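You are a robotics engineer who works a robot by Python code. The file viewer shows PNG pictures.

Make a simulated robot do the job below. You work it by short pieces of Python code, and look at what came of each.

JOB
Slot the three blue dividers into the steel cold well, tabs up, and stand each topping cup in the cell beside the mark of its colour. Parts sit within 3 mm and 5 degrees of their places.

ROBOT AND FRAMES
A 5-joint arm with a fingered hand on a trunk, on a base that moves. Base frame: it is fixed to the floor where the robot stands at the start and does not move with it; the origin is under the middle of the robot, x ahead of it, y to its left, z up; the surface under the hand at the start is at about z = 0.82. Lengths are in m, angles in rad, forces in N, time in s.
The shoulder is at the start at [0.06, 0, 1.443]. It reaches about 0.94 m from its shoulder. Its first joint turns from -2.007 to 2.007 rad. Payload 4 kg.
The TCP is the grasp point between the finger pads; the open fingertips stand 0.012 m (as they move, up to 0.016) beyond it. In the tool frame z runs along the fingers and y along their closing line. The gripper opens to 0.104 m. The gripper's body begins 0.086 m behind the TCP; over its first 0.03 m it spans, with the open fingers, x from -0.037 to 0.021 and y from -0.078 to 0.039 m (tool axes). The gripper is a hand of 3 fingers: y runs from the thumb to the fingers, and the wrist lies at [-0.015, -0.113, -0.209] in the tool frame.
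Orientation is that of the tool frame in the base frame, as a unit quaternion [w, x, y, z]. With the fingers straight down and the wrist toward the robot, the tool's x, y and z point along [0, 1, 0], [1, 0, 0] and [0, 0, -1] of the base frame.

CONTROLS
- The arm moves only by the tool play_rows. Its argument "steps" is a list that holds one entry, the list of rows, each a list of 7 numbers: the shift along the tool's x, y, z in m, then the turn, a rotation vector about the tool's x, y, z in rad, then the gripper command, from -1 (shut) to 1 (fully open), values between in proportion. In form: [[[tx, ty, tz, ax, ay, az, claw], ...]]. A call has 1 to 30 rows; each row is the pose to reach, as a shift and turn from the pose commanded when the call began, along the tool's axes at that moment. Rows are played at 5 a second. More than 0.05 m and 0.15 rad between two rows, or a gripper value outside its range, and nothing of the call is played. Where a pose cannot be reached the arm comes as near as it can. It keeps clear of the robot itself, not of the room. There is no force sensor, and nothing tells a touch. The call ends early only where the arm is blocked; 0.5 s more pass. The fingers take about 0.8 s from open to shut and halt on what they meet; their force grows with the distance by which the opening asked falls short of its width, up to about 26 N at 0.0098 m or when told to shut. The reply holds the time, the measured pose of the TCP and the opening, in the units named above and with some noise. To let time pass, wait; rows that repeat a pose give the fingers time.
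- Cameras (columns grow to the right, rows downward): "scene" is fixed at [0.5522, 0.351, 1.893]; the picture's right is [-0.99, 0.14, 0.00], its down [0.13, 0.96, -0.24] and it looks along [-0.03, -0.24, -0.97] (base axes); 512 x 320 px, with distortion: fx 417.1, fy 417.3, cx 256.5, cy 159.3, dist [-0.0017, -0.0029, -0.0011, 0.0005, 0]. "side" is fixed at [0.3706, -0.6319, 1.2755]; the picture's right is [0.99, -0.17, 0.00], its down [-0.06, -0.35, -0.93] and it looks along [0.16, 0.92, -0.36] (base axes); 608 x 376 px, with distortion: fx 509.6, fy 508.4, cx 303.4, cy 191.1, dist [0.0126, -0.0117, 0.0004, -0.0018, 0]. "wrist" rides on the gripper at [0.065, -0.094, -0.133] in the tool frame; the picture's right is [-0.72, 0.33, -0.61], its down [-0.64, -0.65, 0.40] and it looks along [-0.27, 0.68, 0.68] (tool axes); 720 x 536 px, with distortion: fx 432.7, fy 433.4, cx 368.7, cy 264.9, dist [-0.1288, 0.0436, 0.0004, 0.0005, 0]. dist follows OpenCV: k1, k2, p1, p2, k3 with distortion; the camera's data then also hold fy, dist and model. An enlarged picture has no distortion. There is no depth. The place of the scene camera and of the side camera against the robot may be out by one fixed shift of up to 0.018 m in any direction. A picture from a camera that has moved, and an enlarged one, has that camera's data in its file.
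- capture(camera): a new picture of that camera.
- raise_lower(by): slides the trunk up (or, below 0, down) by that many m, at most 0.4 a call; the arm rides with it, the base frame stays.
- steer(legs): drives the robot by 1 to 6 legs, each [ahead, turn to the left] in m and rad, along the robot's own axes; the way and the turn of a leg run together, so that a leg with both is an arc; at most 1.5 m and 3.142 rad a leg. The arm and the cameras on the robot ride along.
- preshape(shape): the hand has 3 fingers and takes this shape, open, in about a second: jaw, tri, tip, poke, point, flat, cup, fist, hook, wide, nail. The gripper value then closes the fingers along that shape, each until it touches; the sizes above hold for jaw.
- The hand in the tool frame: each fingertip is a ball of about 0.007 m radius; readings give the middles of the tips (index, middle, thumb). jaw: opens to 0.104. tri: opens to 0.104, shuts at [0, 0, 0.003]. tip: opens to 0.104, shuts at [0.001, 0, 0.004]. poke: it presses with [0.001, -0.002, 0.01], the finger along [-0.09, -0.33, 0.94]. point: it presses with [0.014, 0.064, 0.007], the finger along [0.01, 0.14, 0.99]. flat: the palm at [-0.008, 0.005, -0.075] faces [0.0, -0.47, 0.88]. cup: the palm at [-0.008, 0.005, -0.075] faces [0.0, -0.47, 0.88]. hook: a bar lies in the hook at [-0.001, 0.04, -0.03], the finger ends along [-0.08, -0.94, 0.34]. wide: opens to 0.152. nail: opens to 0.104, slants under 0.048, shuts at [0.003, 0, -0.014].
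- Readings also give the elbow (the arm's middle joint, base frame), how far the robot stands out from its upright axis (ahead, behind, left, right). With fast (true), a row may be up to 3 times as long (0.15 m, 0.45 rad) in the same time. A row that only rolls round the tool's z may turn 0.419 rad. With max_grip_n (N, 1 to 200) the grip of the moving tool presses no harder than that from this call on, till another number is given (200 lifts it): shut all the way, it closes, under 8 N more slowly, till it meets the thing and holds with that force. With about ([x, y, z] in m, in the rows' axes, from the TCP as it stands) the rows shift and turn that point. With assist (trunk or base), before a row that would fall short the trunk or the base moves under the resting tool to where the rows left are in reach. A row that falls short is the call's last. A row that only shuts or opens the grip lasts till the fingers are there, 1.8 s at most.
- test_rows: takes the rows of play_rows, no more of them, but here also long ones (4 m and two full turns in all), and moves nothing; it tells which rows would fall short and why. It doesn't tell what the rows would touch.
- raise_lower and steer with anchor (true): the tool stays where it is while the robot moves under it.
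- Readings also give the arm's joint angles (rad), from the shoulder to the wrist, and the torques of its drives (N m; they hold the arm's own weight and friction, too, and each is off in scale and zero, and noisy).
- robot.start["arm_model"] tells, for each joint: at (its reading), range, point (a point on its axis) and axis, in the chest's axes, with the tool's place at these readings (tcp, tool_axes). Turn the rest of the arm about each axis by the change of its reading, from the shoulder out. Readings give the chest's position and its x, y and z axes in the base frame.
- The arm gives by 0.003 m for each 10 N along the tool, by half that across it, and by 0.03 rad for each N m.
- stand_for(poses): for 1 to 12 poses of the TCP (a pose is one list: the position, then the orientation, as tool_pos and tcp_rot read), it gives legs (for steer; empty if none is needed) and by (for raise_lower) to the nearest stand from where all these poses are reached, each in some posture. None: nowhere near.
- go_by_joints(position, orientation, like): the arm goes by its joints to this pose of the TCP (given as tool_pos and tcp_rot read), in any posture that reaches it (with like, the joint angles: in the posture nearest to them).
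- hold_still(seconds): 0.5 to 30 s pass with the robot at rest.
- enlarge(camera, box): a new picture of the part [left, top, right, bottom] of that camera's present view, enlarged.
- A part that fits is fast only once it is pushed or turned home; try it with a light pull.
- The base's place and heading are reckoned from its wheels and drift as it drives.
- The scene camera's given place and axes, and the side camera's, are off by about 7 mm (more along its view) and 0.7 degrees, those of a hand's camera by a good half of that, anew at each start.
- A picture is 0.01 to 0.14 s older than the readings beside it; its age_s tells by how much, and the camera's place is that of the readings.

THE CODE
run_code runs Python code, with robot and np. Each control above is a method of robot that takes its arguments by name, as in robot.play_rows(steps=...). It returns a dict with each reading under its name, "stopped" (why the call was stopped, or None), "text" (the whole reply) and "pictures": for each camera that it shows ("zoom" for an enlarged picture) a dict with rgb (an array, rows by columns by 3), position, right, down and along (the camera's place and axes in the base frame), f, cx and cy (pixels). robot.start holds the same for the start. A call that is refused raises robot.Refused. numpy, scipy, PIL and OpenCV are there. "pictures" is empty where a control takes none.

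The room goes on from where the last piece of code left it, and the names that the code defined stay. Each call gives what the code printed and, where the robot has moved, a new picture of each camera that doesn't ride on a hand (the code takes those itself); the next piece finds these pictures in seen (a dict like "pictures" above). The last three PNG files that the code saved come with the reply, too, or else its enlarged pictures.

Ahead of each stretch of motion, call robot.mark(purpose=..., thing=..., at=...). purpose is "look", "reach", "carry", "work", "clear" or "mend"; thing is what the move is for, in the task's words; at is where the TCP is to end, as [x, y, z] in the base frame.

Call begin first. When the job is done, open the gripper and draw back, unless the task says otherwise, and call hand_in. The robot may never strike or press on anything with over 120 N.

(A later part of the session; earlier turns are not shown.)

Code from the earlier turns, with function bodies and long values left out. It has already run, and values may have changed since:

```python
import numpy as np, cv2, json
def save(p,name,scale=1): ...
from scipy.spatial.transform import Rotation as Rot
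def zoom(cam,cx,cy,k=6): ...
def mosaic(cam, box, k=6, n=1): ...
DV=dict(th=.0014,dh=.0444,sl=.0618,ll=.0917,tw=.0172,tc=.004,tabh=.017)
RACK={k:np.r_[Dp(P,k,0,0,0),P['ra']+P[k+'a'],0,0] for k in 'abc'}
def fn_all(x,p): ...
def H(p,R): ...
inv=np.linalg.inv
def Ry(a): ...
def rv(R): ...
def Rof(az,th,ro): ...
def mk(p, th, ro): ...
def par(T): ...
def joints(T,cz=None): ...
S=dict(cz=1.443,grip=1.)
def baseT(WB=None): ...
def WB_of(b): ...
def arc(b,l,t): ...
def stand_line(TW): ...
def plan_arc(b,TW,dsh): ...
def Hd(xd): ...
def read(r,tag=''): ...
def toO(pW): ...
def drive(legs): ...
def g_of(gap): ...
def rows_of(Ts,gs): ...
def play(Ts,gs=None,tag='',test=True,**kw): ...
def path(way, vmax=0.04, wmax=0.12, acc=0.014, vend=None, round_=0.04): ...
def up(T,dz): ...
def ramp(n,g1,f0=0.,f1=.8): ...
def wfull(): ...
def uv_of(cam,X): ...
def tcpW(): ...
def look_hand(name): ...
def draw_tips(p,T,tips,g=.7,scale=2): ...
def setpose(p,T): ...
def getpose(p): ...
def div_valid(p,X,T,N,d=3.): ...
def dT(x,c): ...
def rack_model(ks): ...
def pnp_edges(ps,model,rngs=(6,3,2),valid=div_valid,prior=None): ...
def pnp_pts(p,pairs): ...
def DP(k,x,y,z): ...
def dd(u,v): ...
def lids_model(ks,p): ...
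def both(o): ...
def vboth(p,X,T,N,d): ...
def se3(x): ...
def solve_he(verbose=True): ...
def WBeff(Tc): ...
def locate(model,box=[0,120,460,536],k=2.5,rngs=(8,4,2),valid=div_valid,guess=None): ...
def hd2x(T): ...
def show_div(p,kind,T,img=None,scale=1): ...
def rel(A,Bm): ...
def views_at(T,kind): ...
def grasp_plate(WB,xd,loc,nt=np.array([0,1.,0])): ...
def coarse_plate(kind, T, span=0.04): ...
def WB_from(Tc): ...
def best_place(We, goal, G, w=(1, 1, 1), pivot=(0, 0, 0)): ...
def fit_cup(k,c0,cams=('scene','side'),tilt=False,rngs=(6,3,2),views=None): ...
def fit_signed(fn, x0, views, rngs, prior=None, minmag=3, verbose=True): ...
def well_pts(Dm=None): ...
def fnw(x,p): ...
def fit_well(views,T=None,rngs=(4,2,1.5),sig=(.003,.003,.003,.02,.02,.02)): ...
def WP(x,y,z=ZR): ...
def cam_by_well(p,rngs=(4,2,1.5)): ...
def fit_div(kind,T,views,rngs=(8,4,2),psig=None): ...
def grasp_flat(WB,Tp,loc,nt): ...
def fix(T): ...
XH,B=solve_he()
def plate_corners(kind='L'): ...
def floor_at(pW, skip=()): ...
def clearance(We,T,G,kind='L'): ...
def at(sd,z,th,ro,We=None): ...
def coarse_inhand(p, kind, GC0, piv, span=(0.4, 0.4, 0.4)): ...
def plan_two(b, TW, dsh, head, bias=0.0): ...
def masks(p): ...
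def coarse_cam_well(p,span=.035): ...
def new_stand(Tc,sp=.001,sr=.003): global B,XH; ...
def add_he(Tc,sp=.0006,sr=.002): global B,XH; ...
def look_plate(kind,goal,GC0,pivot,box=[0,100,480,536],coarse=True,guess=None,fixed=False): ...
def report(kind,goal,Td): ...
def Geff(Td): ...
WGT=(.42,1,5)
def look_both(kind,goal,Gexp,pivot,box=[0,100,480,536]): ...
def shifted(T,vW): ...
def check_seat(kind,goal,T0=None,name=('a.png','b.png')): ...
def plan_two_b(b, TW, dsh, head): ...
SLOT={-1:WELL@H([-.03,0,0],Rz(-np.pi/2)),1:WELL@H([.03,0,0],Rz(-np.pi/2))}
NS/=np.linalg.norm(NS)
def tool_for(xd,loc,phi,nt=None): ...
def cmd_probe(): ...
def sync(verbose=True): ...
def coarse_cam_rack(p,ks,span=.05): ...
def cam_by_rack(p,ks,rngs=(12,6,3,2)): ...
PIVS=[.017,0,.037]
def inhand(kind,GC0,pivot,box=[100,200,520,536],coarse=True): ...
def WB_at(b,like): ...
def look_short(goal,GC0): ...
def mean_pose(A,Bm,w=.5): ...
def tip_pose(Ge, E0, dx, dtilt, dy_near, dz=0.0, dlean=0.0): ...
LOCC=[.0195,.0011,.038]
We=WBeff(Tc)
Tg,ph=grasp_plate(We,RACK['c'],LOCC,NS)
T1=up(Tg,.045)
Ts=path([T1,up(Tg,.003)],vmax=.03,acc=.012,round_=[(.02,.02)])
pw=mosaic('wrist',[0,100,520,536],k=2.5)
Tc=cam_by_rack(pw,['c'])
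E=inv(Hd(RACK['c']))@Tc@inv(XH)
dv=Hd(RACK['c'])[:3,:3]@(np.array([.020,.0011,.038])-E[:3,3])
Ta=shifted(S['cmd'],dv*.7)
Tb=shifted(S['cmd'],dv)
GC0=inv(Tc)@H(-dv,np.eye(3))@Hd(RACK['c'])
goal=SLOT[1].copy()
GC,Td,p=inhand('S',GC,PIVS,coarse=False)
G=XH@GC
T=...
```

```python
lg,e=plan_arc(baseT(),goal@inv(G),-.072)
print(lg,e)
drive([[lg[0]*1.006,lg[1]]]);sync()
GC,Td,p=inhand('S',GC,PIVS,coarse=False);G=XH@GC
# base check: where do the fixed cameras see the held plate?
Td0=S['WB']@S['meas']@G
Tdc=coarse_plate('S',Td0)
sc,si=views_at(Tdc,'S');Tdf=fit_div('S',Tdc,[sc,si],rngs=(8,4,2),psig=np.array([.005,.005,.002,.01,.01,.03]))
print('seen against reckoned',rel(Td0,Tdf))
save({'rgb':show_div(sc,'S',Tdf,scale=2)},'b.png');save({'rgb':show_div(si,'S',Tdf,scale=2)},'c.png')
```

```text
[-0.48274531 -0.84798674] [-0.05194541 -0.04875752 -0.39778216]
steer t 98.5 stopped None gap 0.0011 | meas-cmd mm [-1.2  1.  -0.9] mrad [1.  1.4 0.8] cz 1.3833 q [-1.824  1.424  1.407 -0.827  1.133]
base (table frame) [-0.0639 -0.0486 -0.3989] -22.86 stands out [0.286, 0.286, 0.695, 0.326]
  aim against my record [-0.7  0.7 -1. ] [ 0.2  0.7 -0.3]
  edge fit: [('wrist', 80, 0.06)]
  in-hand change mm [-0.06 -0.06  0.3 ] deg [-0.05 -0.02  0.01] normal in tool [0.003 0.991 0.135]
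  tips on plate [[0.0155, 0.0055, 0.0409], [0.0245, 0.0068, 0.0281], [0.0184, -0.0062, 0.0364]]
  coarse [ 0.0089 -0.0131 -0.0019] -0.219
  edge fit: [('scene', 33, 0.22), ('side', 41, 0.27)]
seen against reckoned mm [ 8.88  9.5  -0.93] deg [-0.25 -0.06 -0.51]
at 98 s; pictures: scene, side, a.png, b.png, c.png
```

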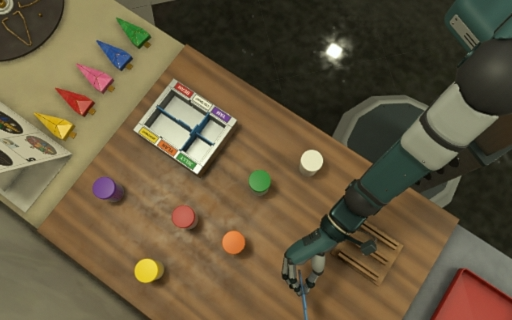

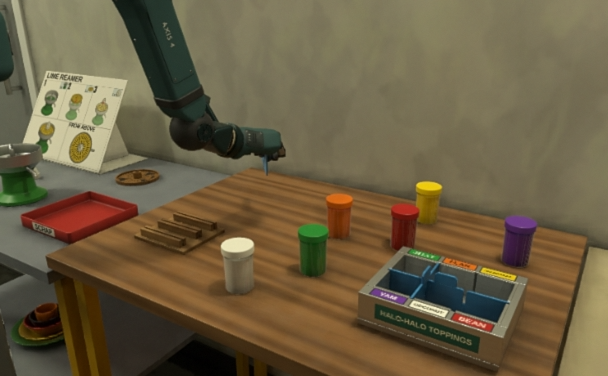

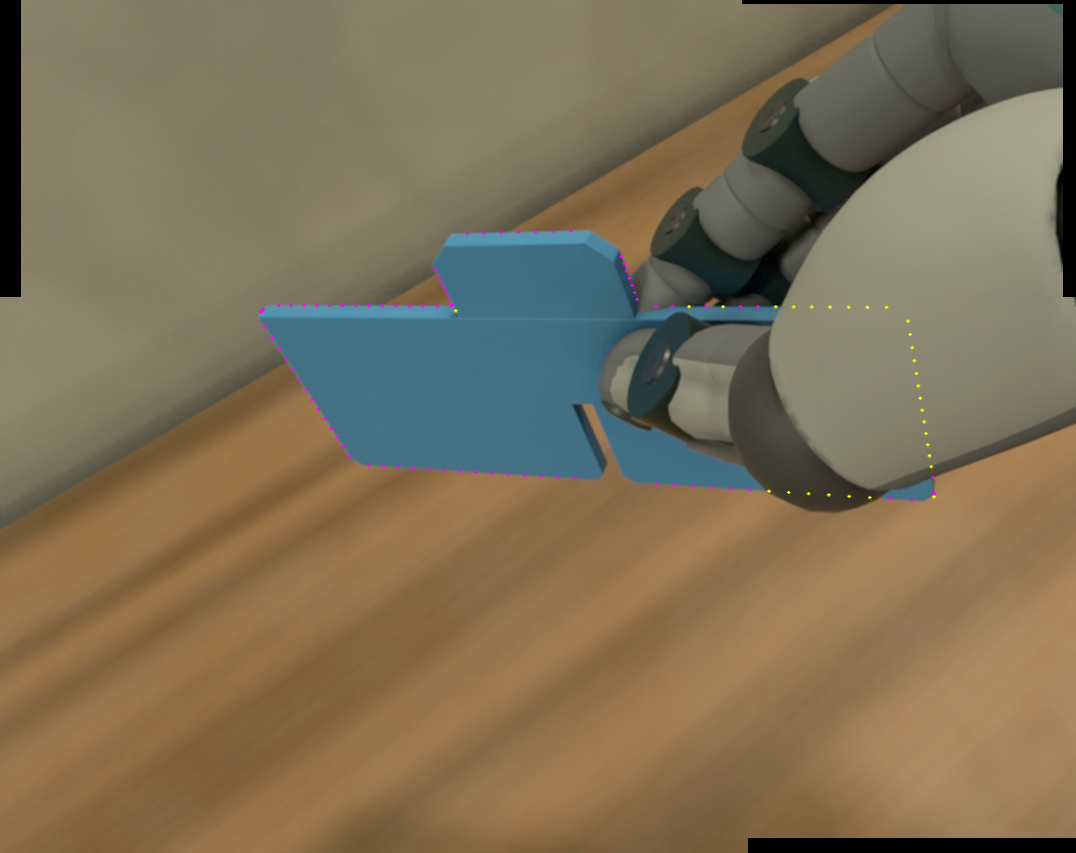

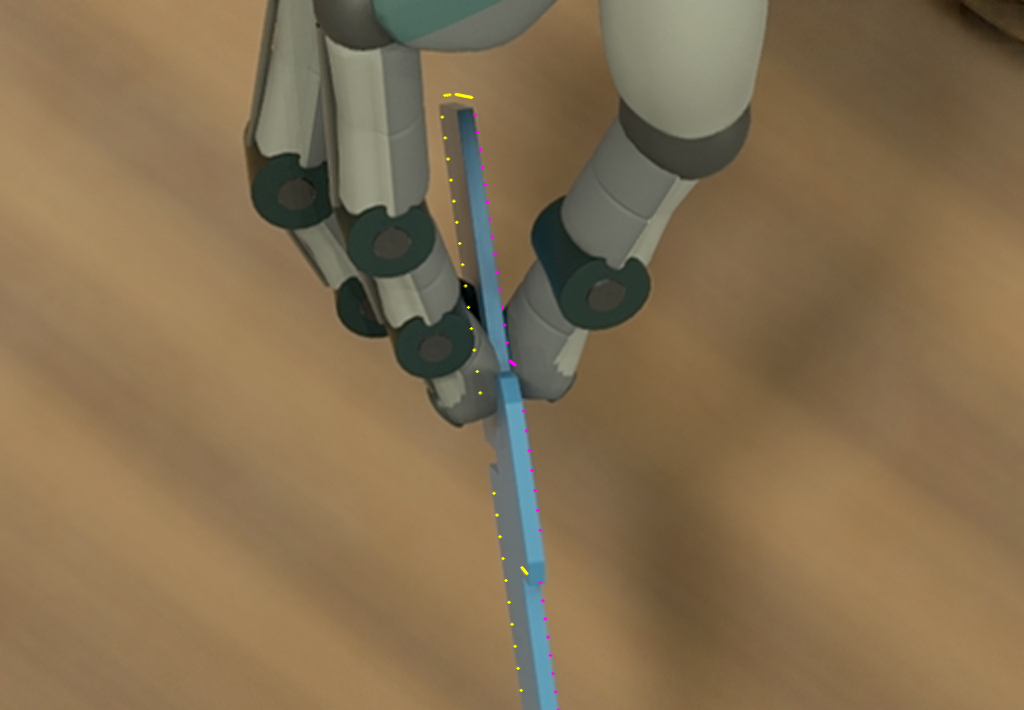

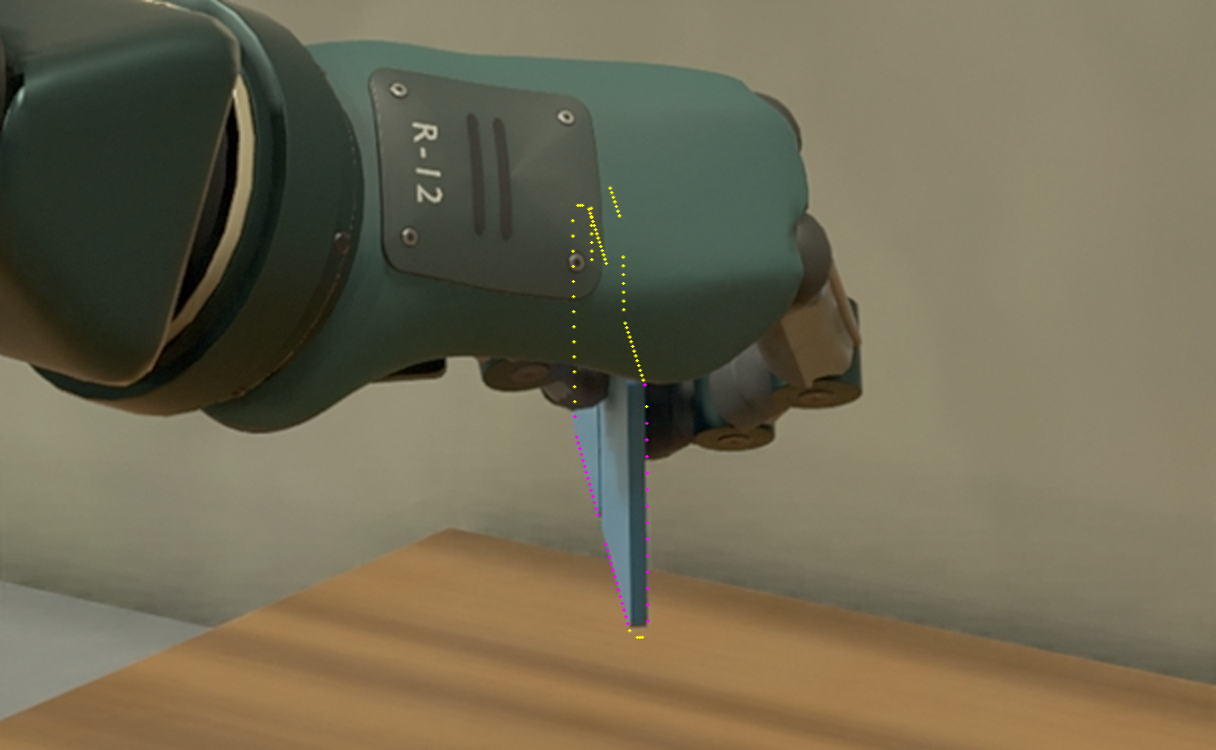

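```python
Wc=S['WB'].copy();Wc[:3,3]+=Td0[:3,:3]@np.array([.007,.0095,0]);S['WB']=Wc;print(baseT())
Ge=inv(S['cmd'])@S['meas']@G
Ge=G
Tt,res=best_place(S['WB'],up(goal,.067),Ge,WGT);print(res,joints(Tt))
Tm=up(Tt,.035)
Ts=path([Tm,Tt],vmax=.04,acc=.009,round_=[(.07,.03)])
print(len(Ts),[round(clearance(S['WB'],T,G,'S'),3) for T in Ts])
play(Ts,-1,'over slot C')
pw=mosaic('wrist',[0,100,520,536],k=2.5);setpose(pw,S['WB']@S['meas']@XH)
coarse_cam_well(pw);Tc=cam_by_well(pw,rngs=(12,6,3,1.5))
new_stand(Tc,sp=.0006,sr=.002)
pw,Tc,Tdw,Tdf=look_short(goal,GC)
```

```text
[-0.05211801 -0.04746628 -0.3989209 ]
[-0.16489177  0.03497238  0.0037226 ] (array([-1.09085206,  1.60546734,  1.07037341, -0.68394253,  1.12139237]), np.float64(0.6352024456195488))
19 [np.float64(0.11), np.float64(0.11), np.float64(0.11), np.float64(0.11), np.float64(0.11), np.float64(0.03), np.float64(0.03), np.float64(0.031), np.float64(0.111), np.float64(0.031), np.float64(0.031), np.float64(0.056), np.float64(0.056), np.float64(0.056), np.float64(0.055), np.float64(0.05), np.float64(0.04), np.float64(0.029), np.float64(0.022)]
over slot C t 102.6 stopped None gap 0.0011 | meas-cmd mm [0.8 1.2 0.6] mrad [ 5.  -2.2 -1.6] cz 1.3833 q [-1.091  1.609  1.061 -0.682  1.122]
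{"joints allow a turn about the tool's z of": [0.0, 0.0]}
  coarse cam [-0.0028 -0.0017  0.0002] 50.6
  signed fit: [('wrist', 98, 0.06)]
  seen-reckoned mm [-1.6 -3.  -0.5] mrad [-1.8  0.7 -3.2]
stand [-0.0555 -0.0486 -0.4021]
  signed fit: [('wrist', 98, 0.05)]
  seen-reckoned mm [ 0.  -0.  -0.5] mrad [-1.3  0.6  0.1]
  edge fit: [('wrist', 71, 0.09)]
 wrist:
  plate against its seat mm [ 1.9  -0.09 67.03] deg [-0.03  0.17 -0.28] | lower corners [[1.9, 0.2, 67.2], [1.9, -0.4, 66.8]]
  in hand mm [-0.14  0.18 -0.19] deg [-0.05  0.02 -0.01]
  edge fit: [('scene', 82, 0.2), ('side', 35, 0.2)]
 fixed:
  plate against its seat mm [ 1.82  0.09 67.96] deg [ 0.24 -0.3  -0.22] | lower corners [[1.8, 0.3, 67.6], [1.8, -0.1, 68.3]]
at 103 s; pictures: scene, side, a.png, b.png, c.png
```

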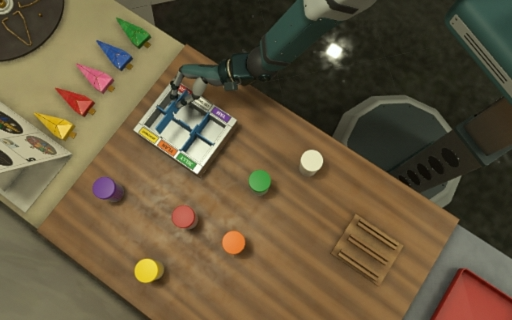

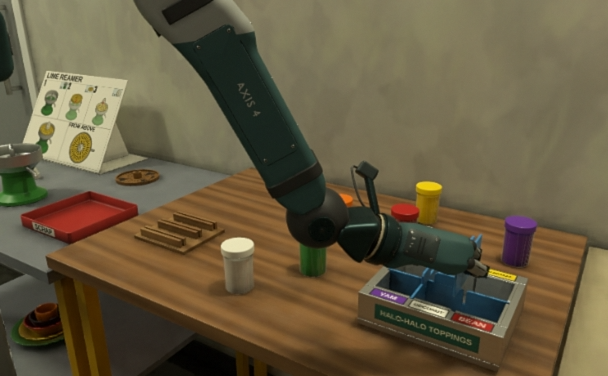

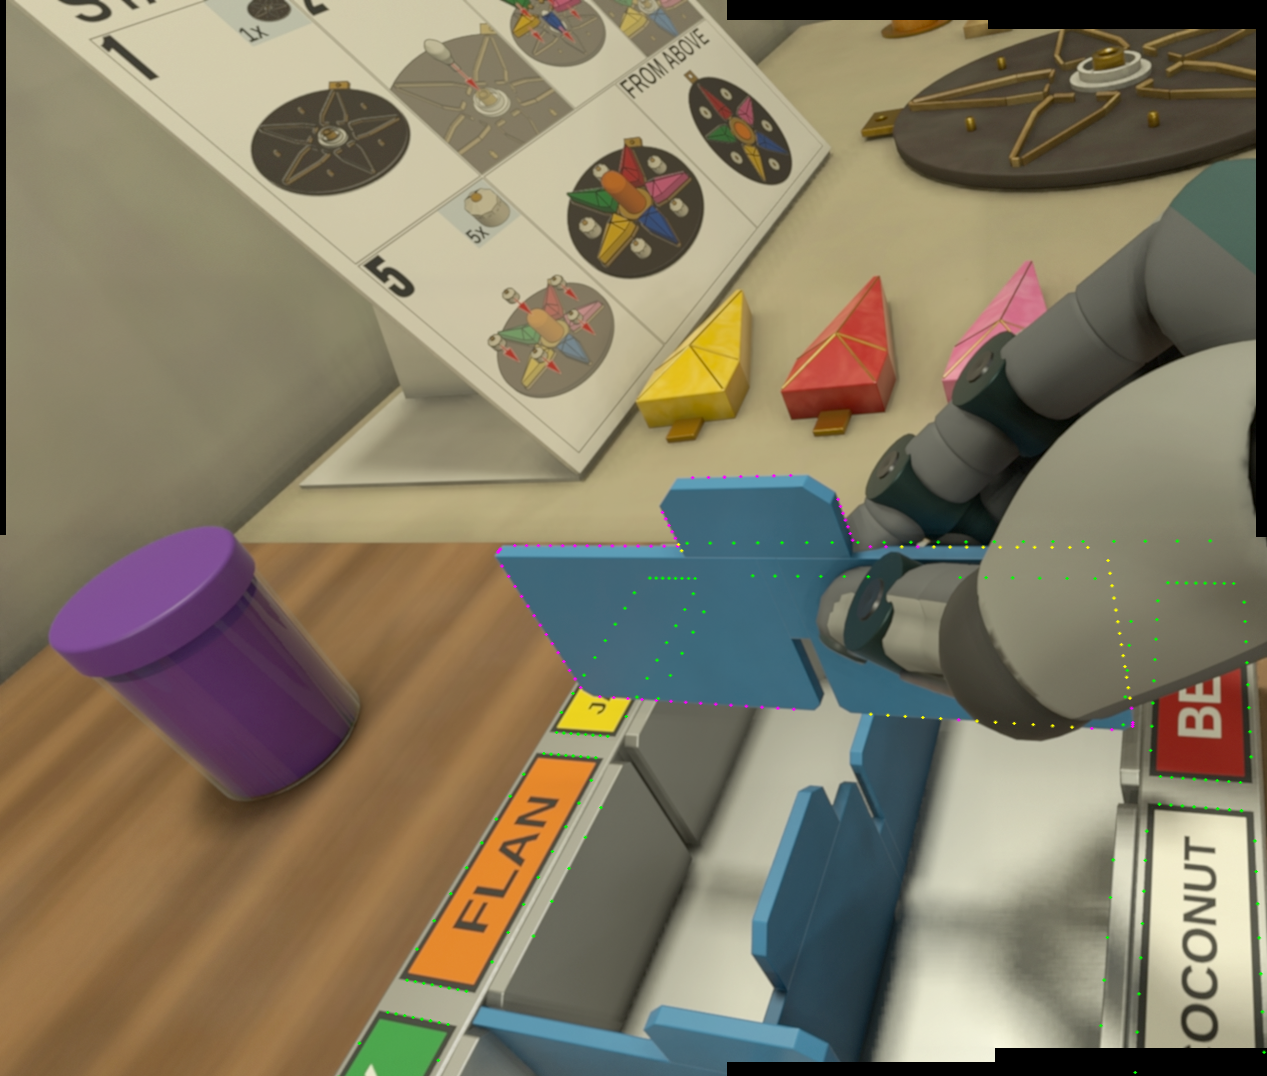

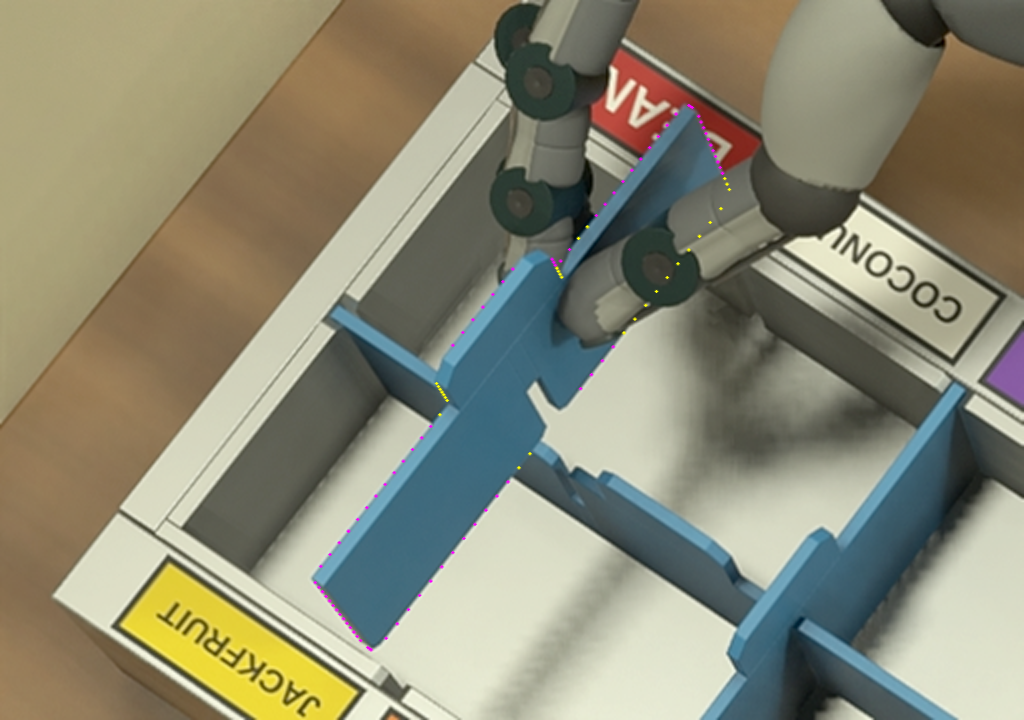

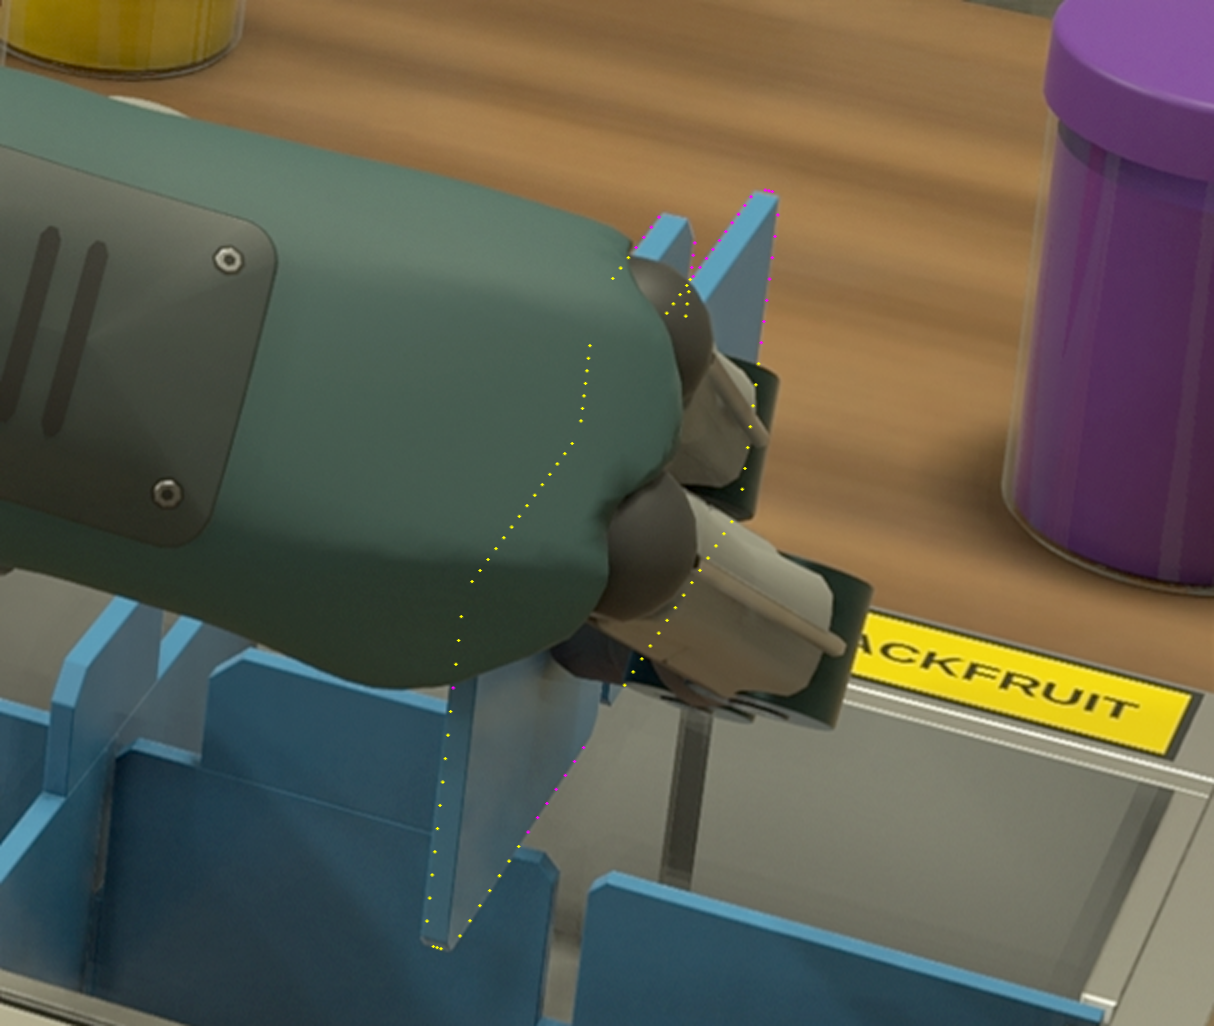

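```python
L=DV['sl']
def want(x,y,zf,tilt):
    # plate pose: far lower corner at offsets x,y and height zf over its seat, tipped by tilt (deg, below 0: far end low)
    R=Rot.from_rotvec([0,np.radians(tilt),0]).as_matrix()
    return goal@H(np.array([-L+x,y,zf])-R@[-L,0,0],R)
Tdm=mean_pose([Tdw,Tdw,Tdf]);GC=inv(Tc)@Tdw
Ge=Geff(Tdm)
T,res=best_place(S['WB'],want(.0008,0,.0465,-2.0),Ge,WGT);report('S',goal,S['WB']@T@Ge)
Ts=path([T],vmax=.015,acc=.008);print(len(Ts))
play(Ts,-1,'at rim C')
pw,Tc,Tdw,Tdf=look_short(goal,GC)
```

```text
Traceback (most recent call last):
  File "code79", line 7, in <module>
    Tdm=mean_pose([Tdw,Tdw,Tdf]);GC=inv(Tc)@Tdw
TypeError: mean_pose() missing 1 required positional argument: 'Bm'
at 103 s; pictures: none, as the robot has not moved
```

```python
Tdm=mean_pose(Tdw,Tdf);GC=inv(Tc)@Tdw
Ge=Geff(Tdm)
T,res=best_place(S['WB'],want(.0008,0,.0467,-2.0),Ge,WGT);report('S',goal,S['WB']@T@Ge)
Ts=path([T],vmax=.015,acc=.008);print(len(Ts))
play(Ts,-1,'at rim C')
pw,Tc,Tdw,Tdf=look_short(goal,GC)
```

```text
  plate against its seat mm [7.700e-01 1.000e-02 4.886e+01] deg [-1.29 -1.7   0.01] | lower corners [[0.8, -0.0, 47.0], [0.7, 0.0, 50.7]]
3
at rim C t 103.7 stopped None gap 0.0011 | meas-cmd mm [ 0.7  1.  -0.8] mrad [ 3.7  1.1 -0.4] cz 1.3833 q [-1.093  1.656  0.984 -0.614  1.117]
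{"joints allow a turn about the tool's z of": [0.0, 0.0]}
  signed fit: [('wrist', 106, 0.04)]
  seen-reckoned mm [ 0.3 -0.7  1. ] mrad [-0.2 -0.9 -2.8]
  edge fit: [('wrist', 74, 0.17)]
 wrist:
  plate against its seat mm [ 2.1  -0.31 49.02] deg [-1.37 -1.54 -0.22] | lower corners [[2.1, -0.1, 47.4], [2.1, -0.5, 50.7]]
  in hand mm [ 0.37 -0.47  0.52] deg [ 0.17 -0.14 -0.1 ]
  edge fit: [('scene', 85, 0.1), ('side', 18, 0.19)]
 fixed:
  plate against its seat mm [ 1.64  0.14 49.61] deg [-1.29 -1.76 -0.17] | lower corners [[1.7, 0.3, 47.7], [1.6, -0.0, 51.5]]
at 104 s; pictures: scene, side, a.png, b.png, c.png
```

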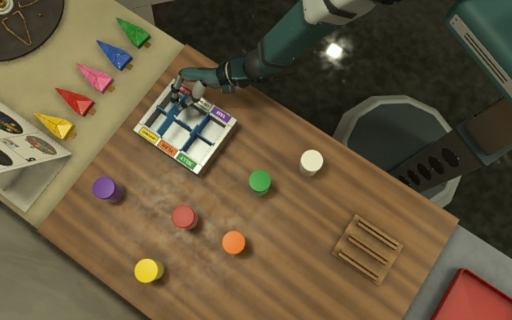

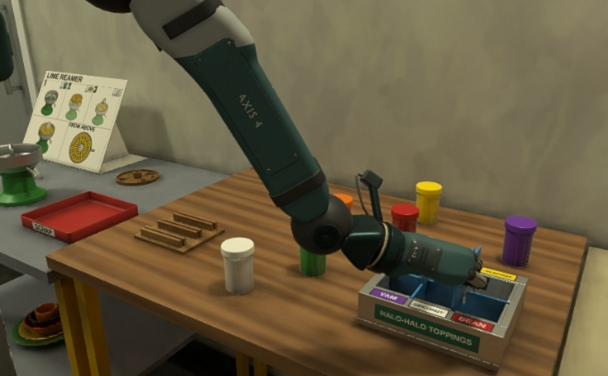

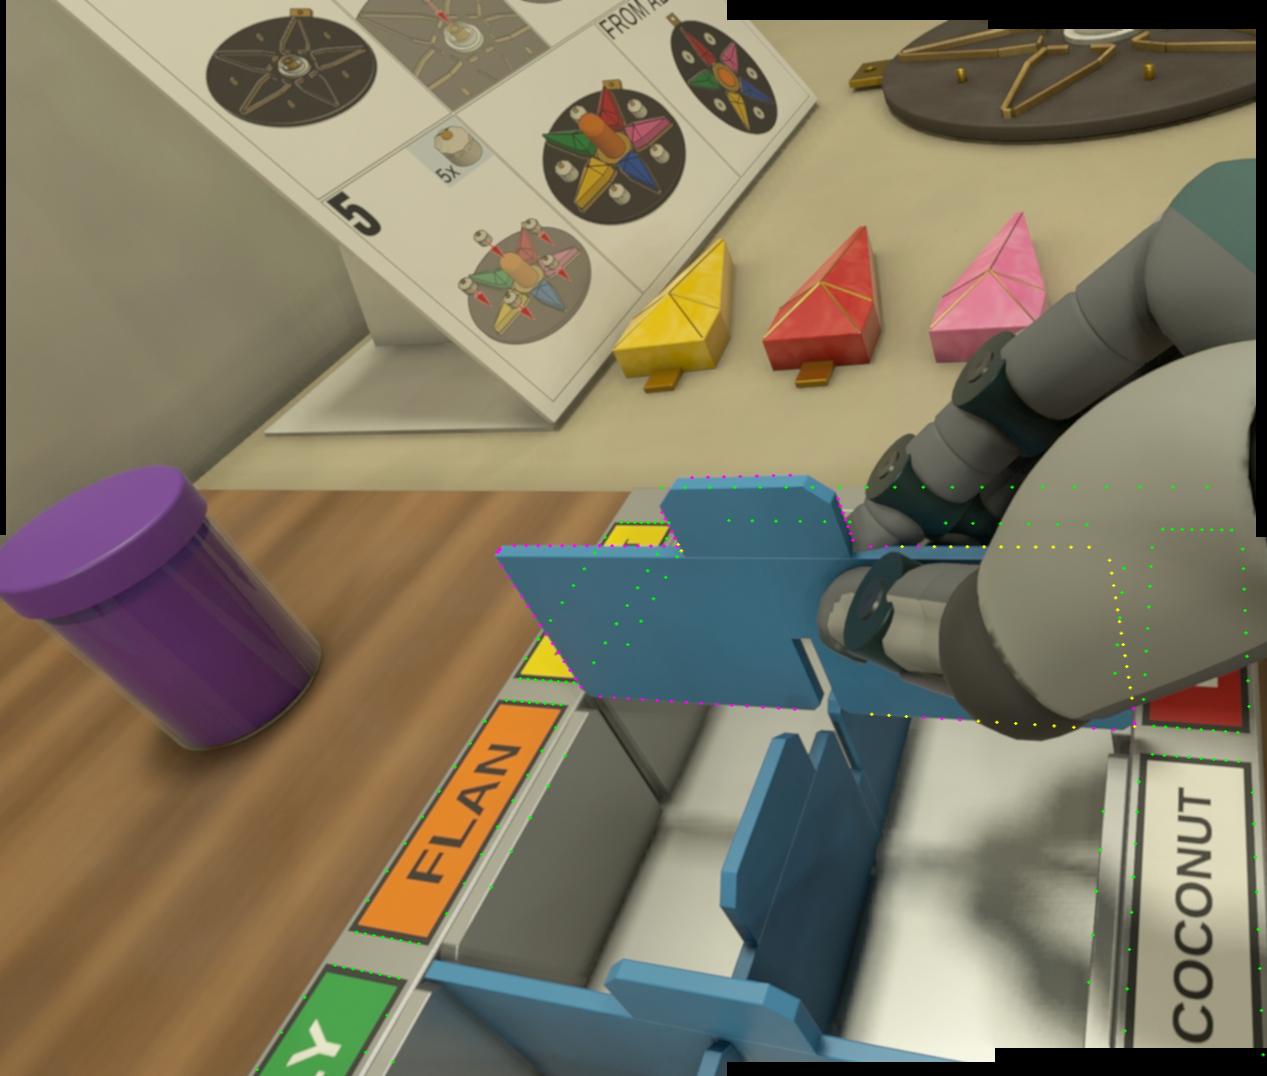

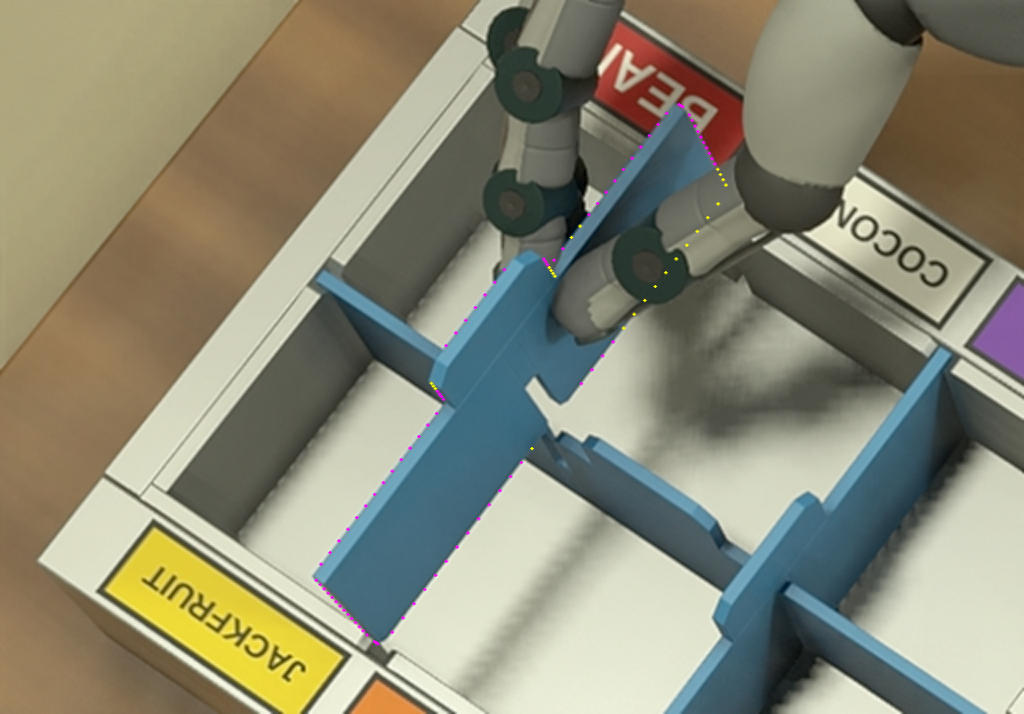

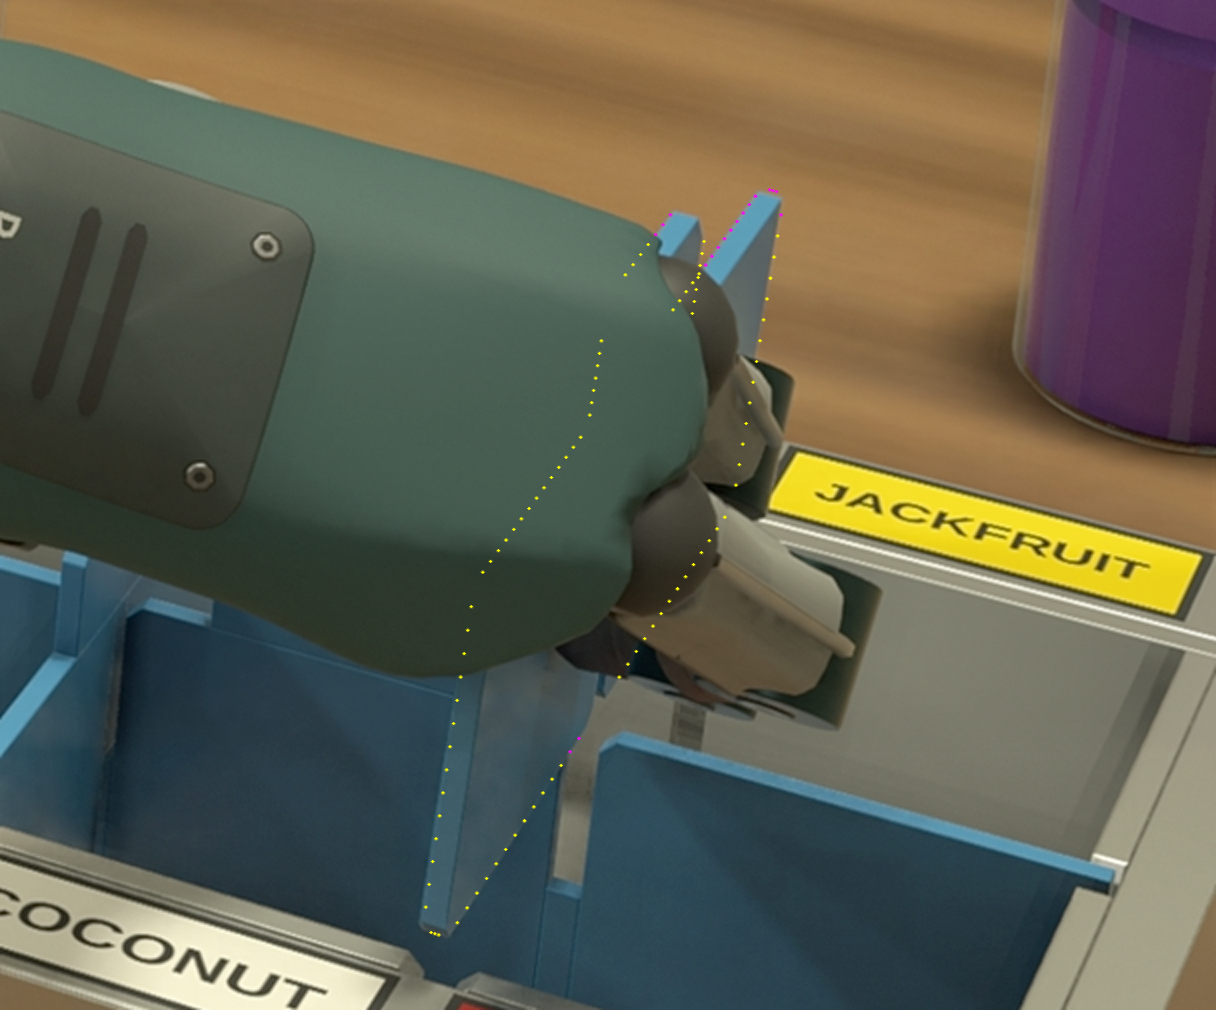

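```python
Rg=goal[:3,:3];T0=S['cmd'].copy()
Ts=[shifted(T0,Rg@np.array(v)*1e-3) for v in [(-.9,.1,-2.5),(-2.0,.1,-5.3)]]
play(Ts,-1,'far corner C')
pw,Tc,Tdw,Tdf=look_short(goal,GC)
```

```text
far corner C t 104.5 stopped None gap 0.0 | meas-cmd mm [-0.5  0.1 -0.3] mrad [ 5.3  0.1 -1. ] cz 1.3833 q [-1.094  1.676  0.958 -0.607  1.119]
{"joints allow a turn about the tool's z of": [0.0, 0.0]}
  signed fit: [('wrist', 96, 0.05)]
  seen-reckoned mm [ 1.2 -0.4  0.8] mrad [-0.6  1.  -2.1]
  edge fit: [('wrist', 75, 0.09)]
 wrist:
  plate against its seat mm [-1.24 -0.63 43.97] deg [-1.38  0.26  0.71] | lower corners [[-1.2, -1.4, 44.3], [-1.2, 0.1, 43.7]]
  in hand mm [ 0.12 -0.09  0.  ] deg [0.19 1.6  0.73]
  edge fit: [('scene', 88, 0.13), ('side', 19, 0.2)]
 fixed:
  plate against its seat mm [-1.47 -0.34 44.8 ] deg [-1.16 -0.07  0.7 ] | lower corners [[-1.5, -1.1, 44.7], [-1.5, 0.4, 44.9]]
at 105 s; pictures: scene, side, a.png, b.png, c.png
```

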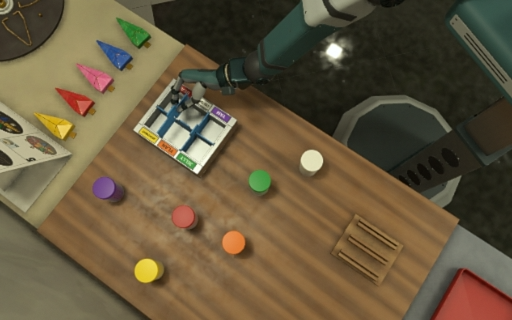

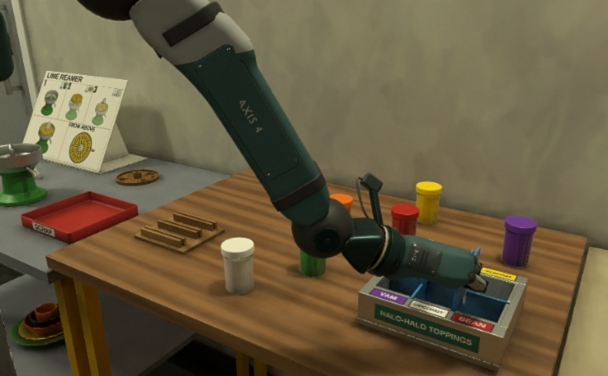

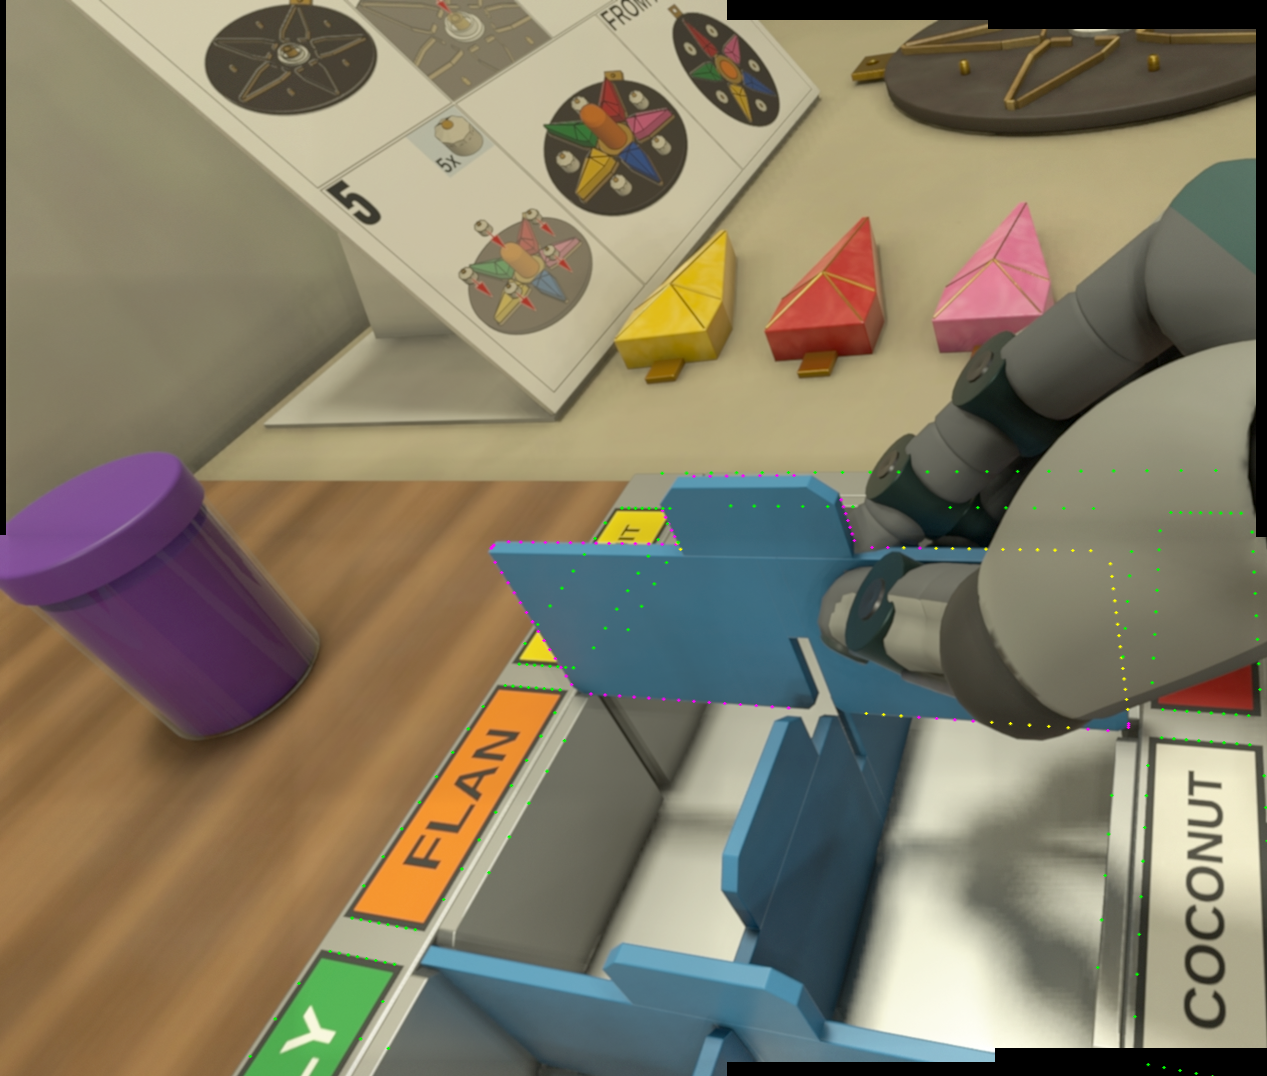

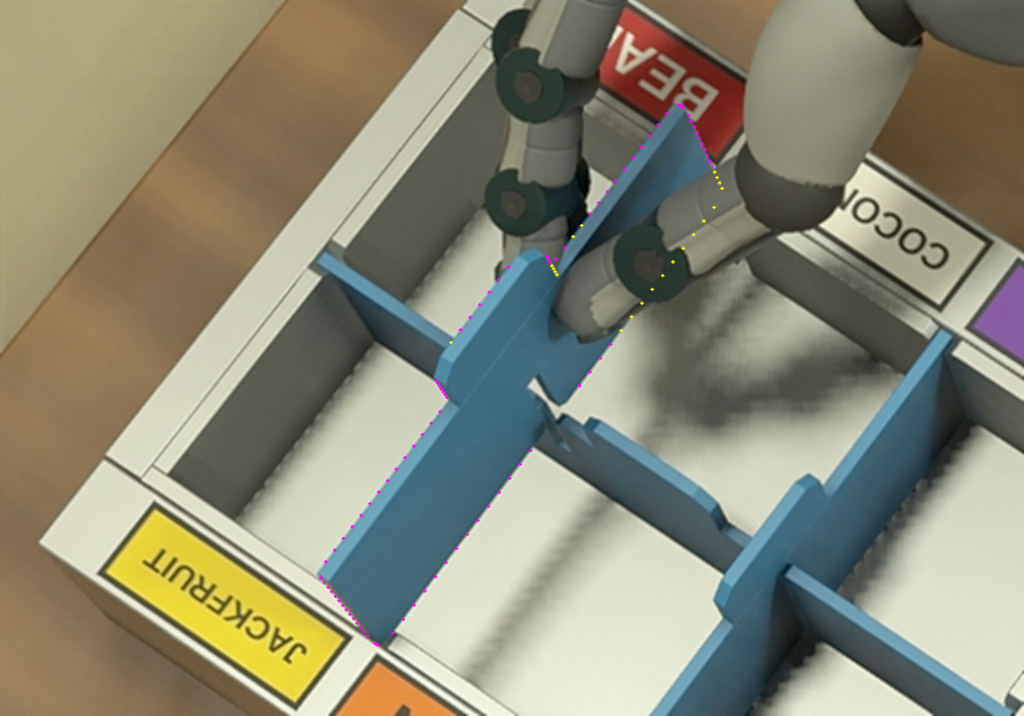

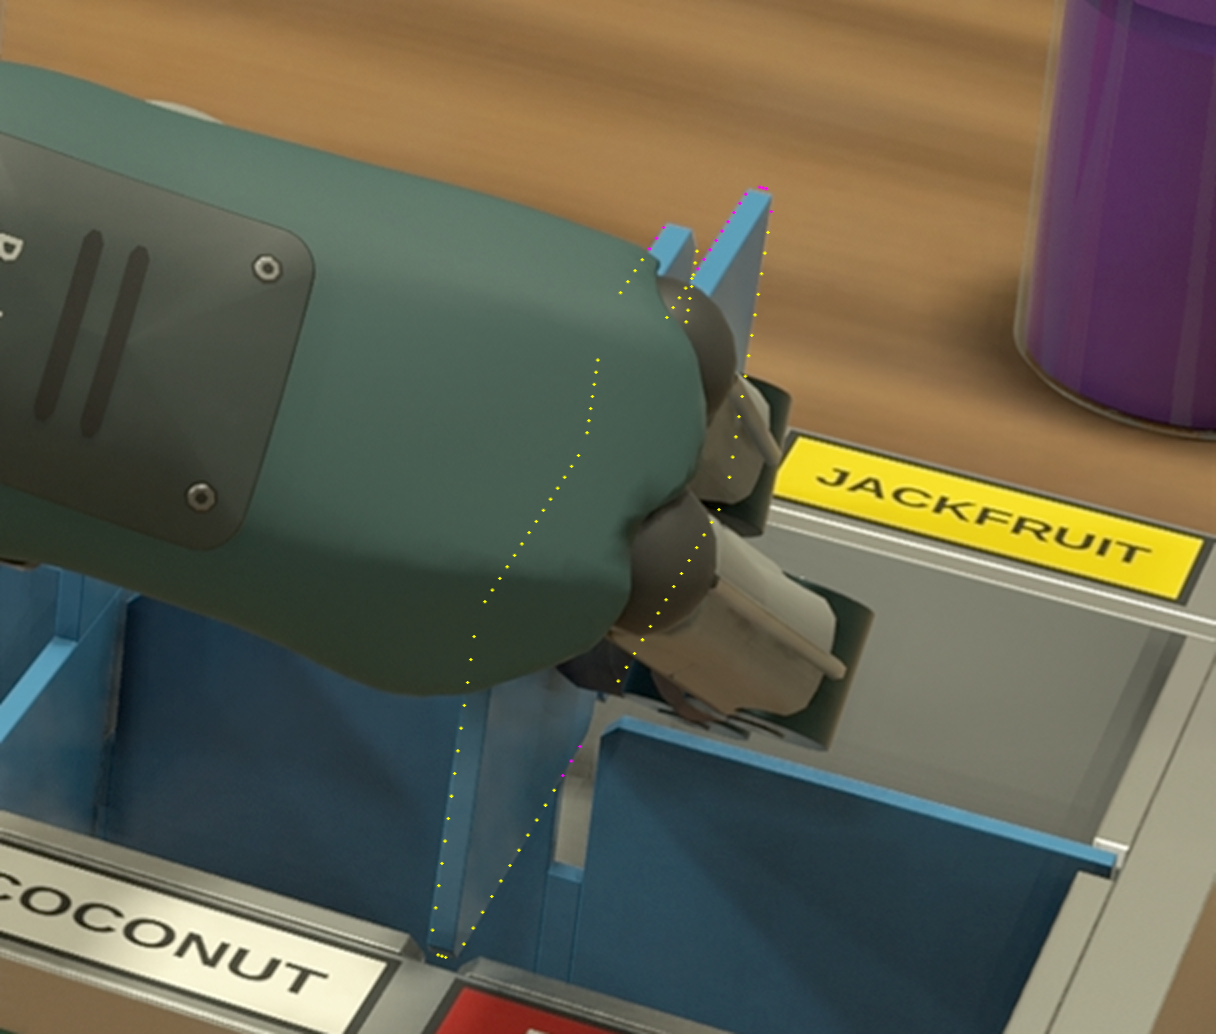

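```python
T0=S['cmd'].copy()
play([shifted(T0,Rg@np.array([1.5,.4,0])*1e-3)],-1,'nudge C')
pw,Tc,Tdw,Tdf=look_short(goal,GC)
```

```text
nudge C t 104.9 stopped None gap 0.0 | meas-cmd mm [-1.3  1.2 -0.1] mrad [5.2 0.1 0.9] cz 1.3833 q [-1.093  1.674  0.962 -0.611  1.119]
{"joints allow a turn about the tool's z of": [0.0, 0.0]}
  signed fit: [('wrist', 101, 0.04)]
  seen-reckoned mm [ 0.9 -0.9  0. ] mrad [-1.2  1.3 -2.7]
  edge fit: [('wrist', 75, 0.09)]
 wrist:
  plate against its seat mm [-0.58 -0.82 43.46] deg [-1.33  0.44  0.58] | lower corners [[-0.6, -1.4, 43.9], [-0.6, -0.2, 43.0]]
  in hand mm [ 0.12 -0.06 -0.01] deg [0.25 1.82 0.64]
  edge fit: [('scene', 88, 0.14), ('side', 22, 0.14)]
 fixed:
  plate against its seat mm [-0.82 -0.55 44.07] deg [-1.15  0.33  0.59] | lower corners [[-0.8, -1.2, 44.4], [-0.8, 0.1, 43.7]]
at 105 s; pictures: scene, side, a.png, b.png, c.png
```

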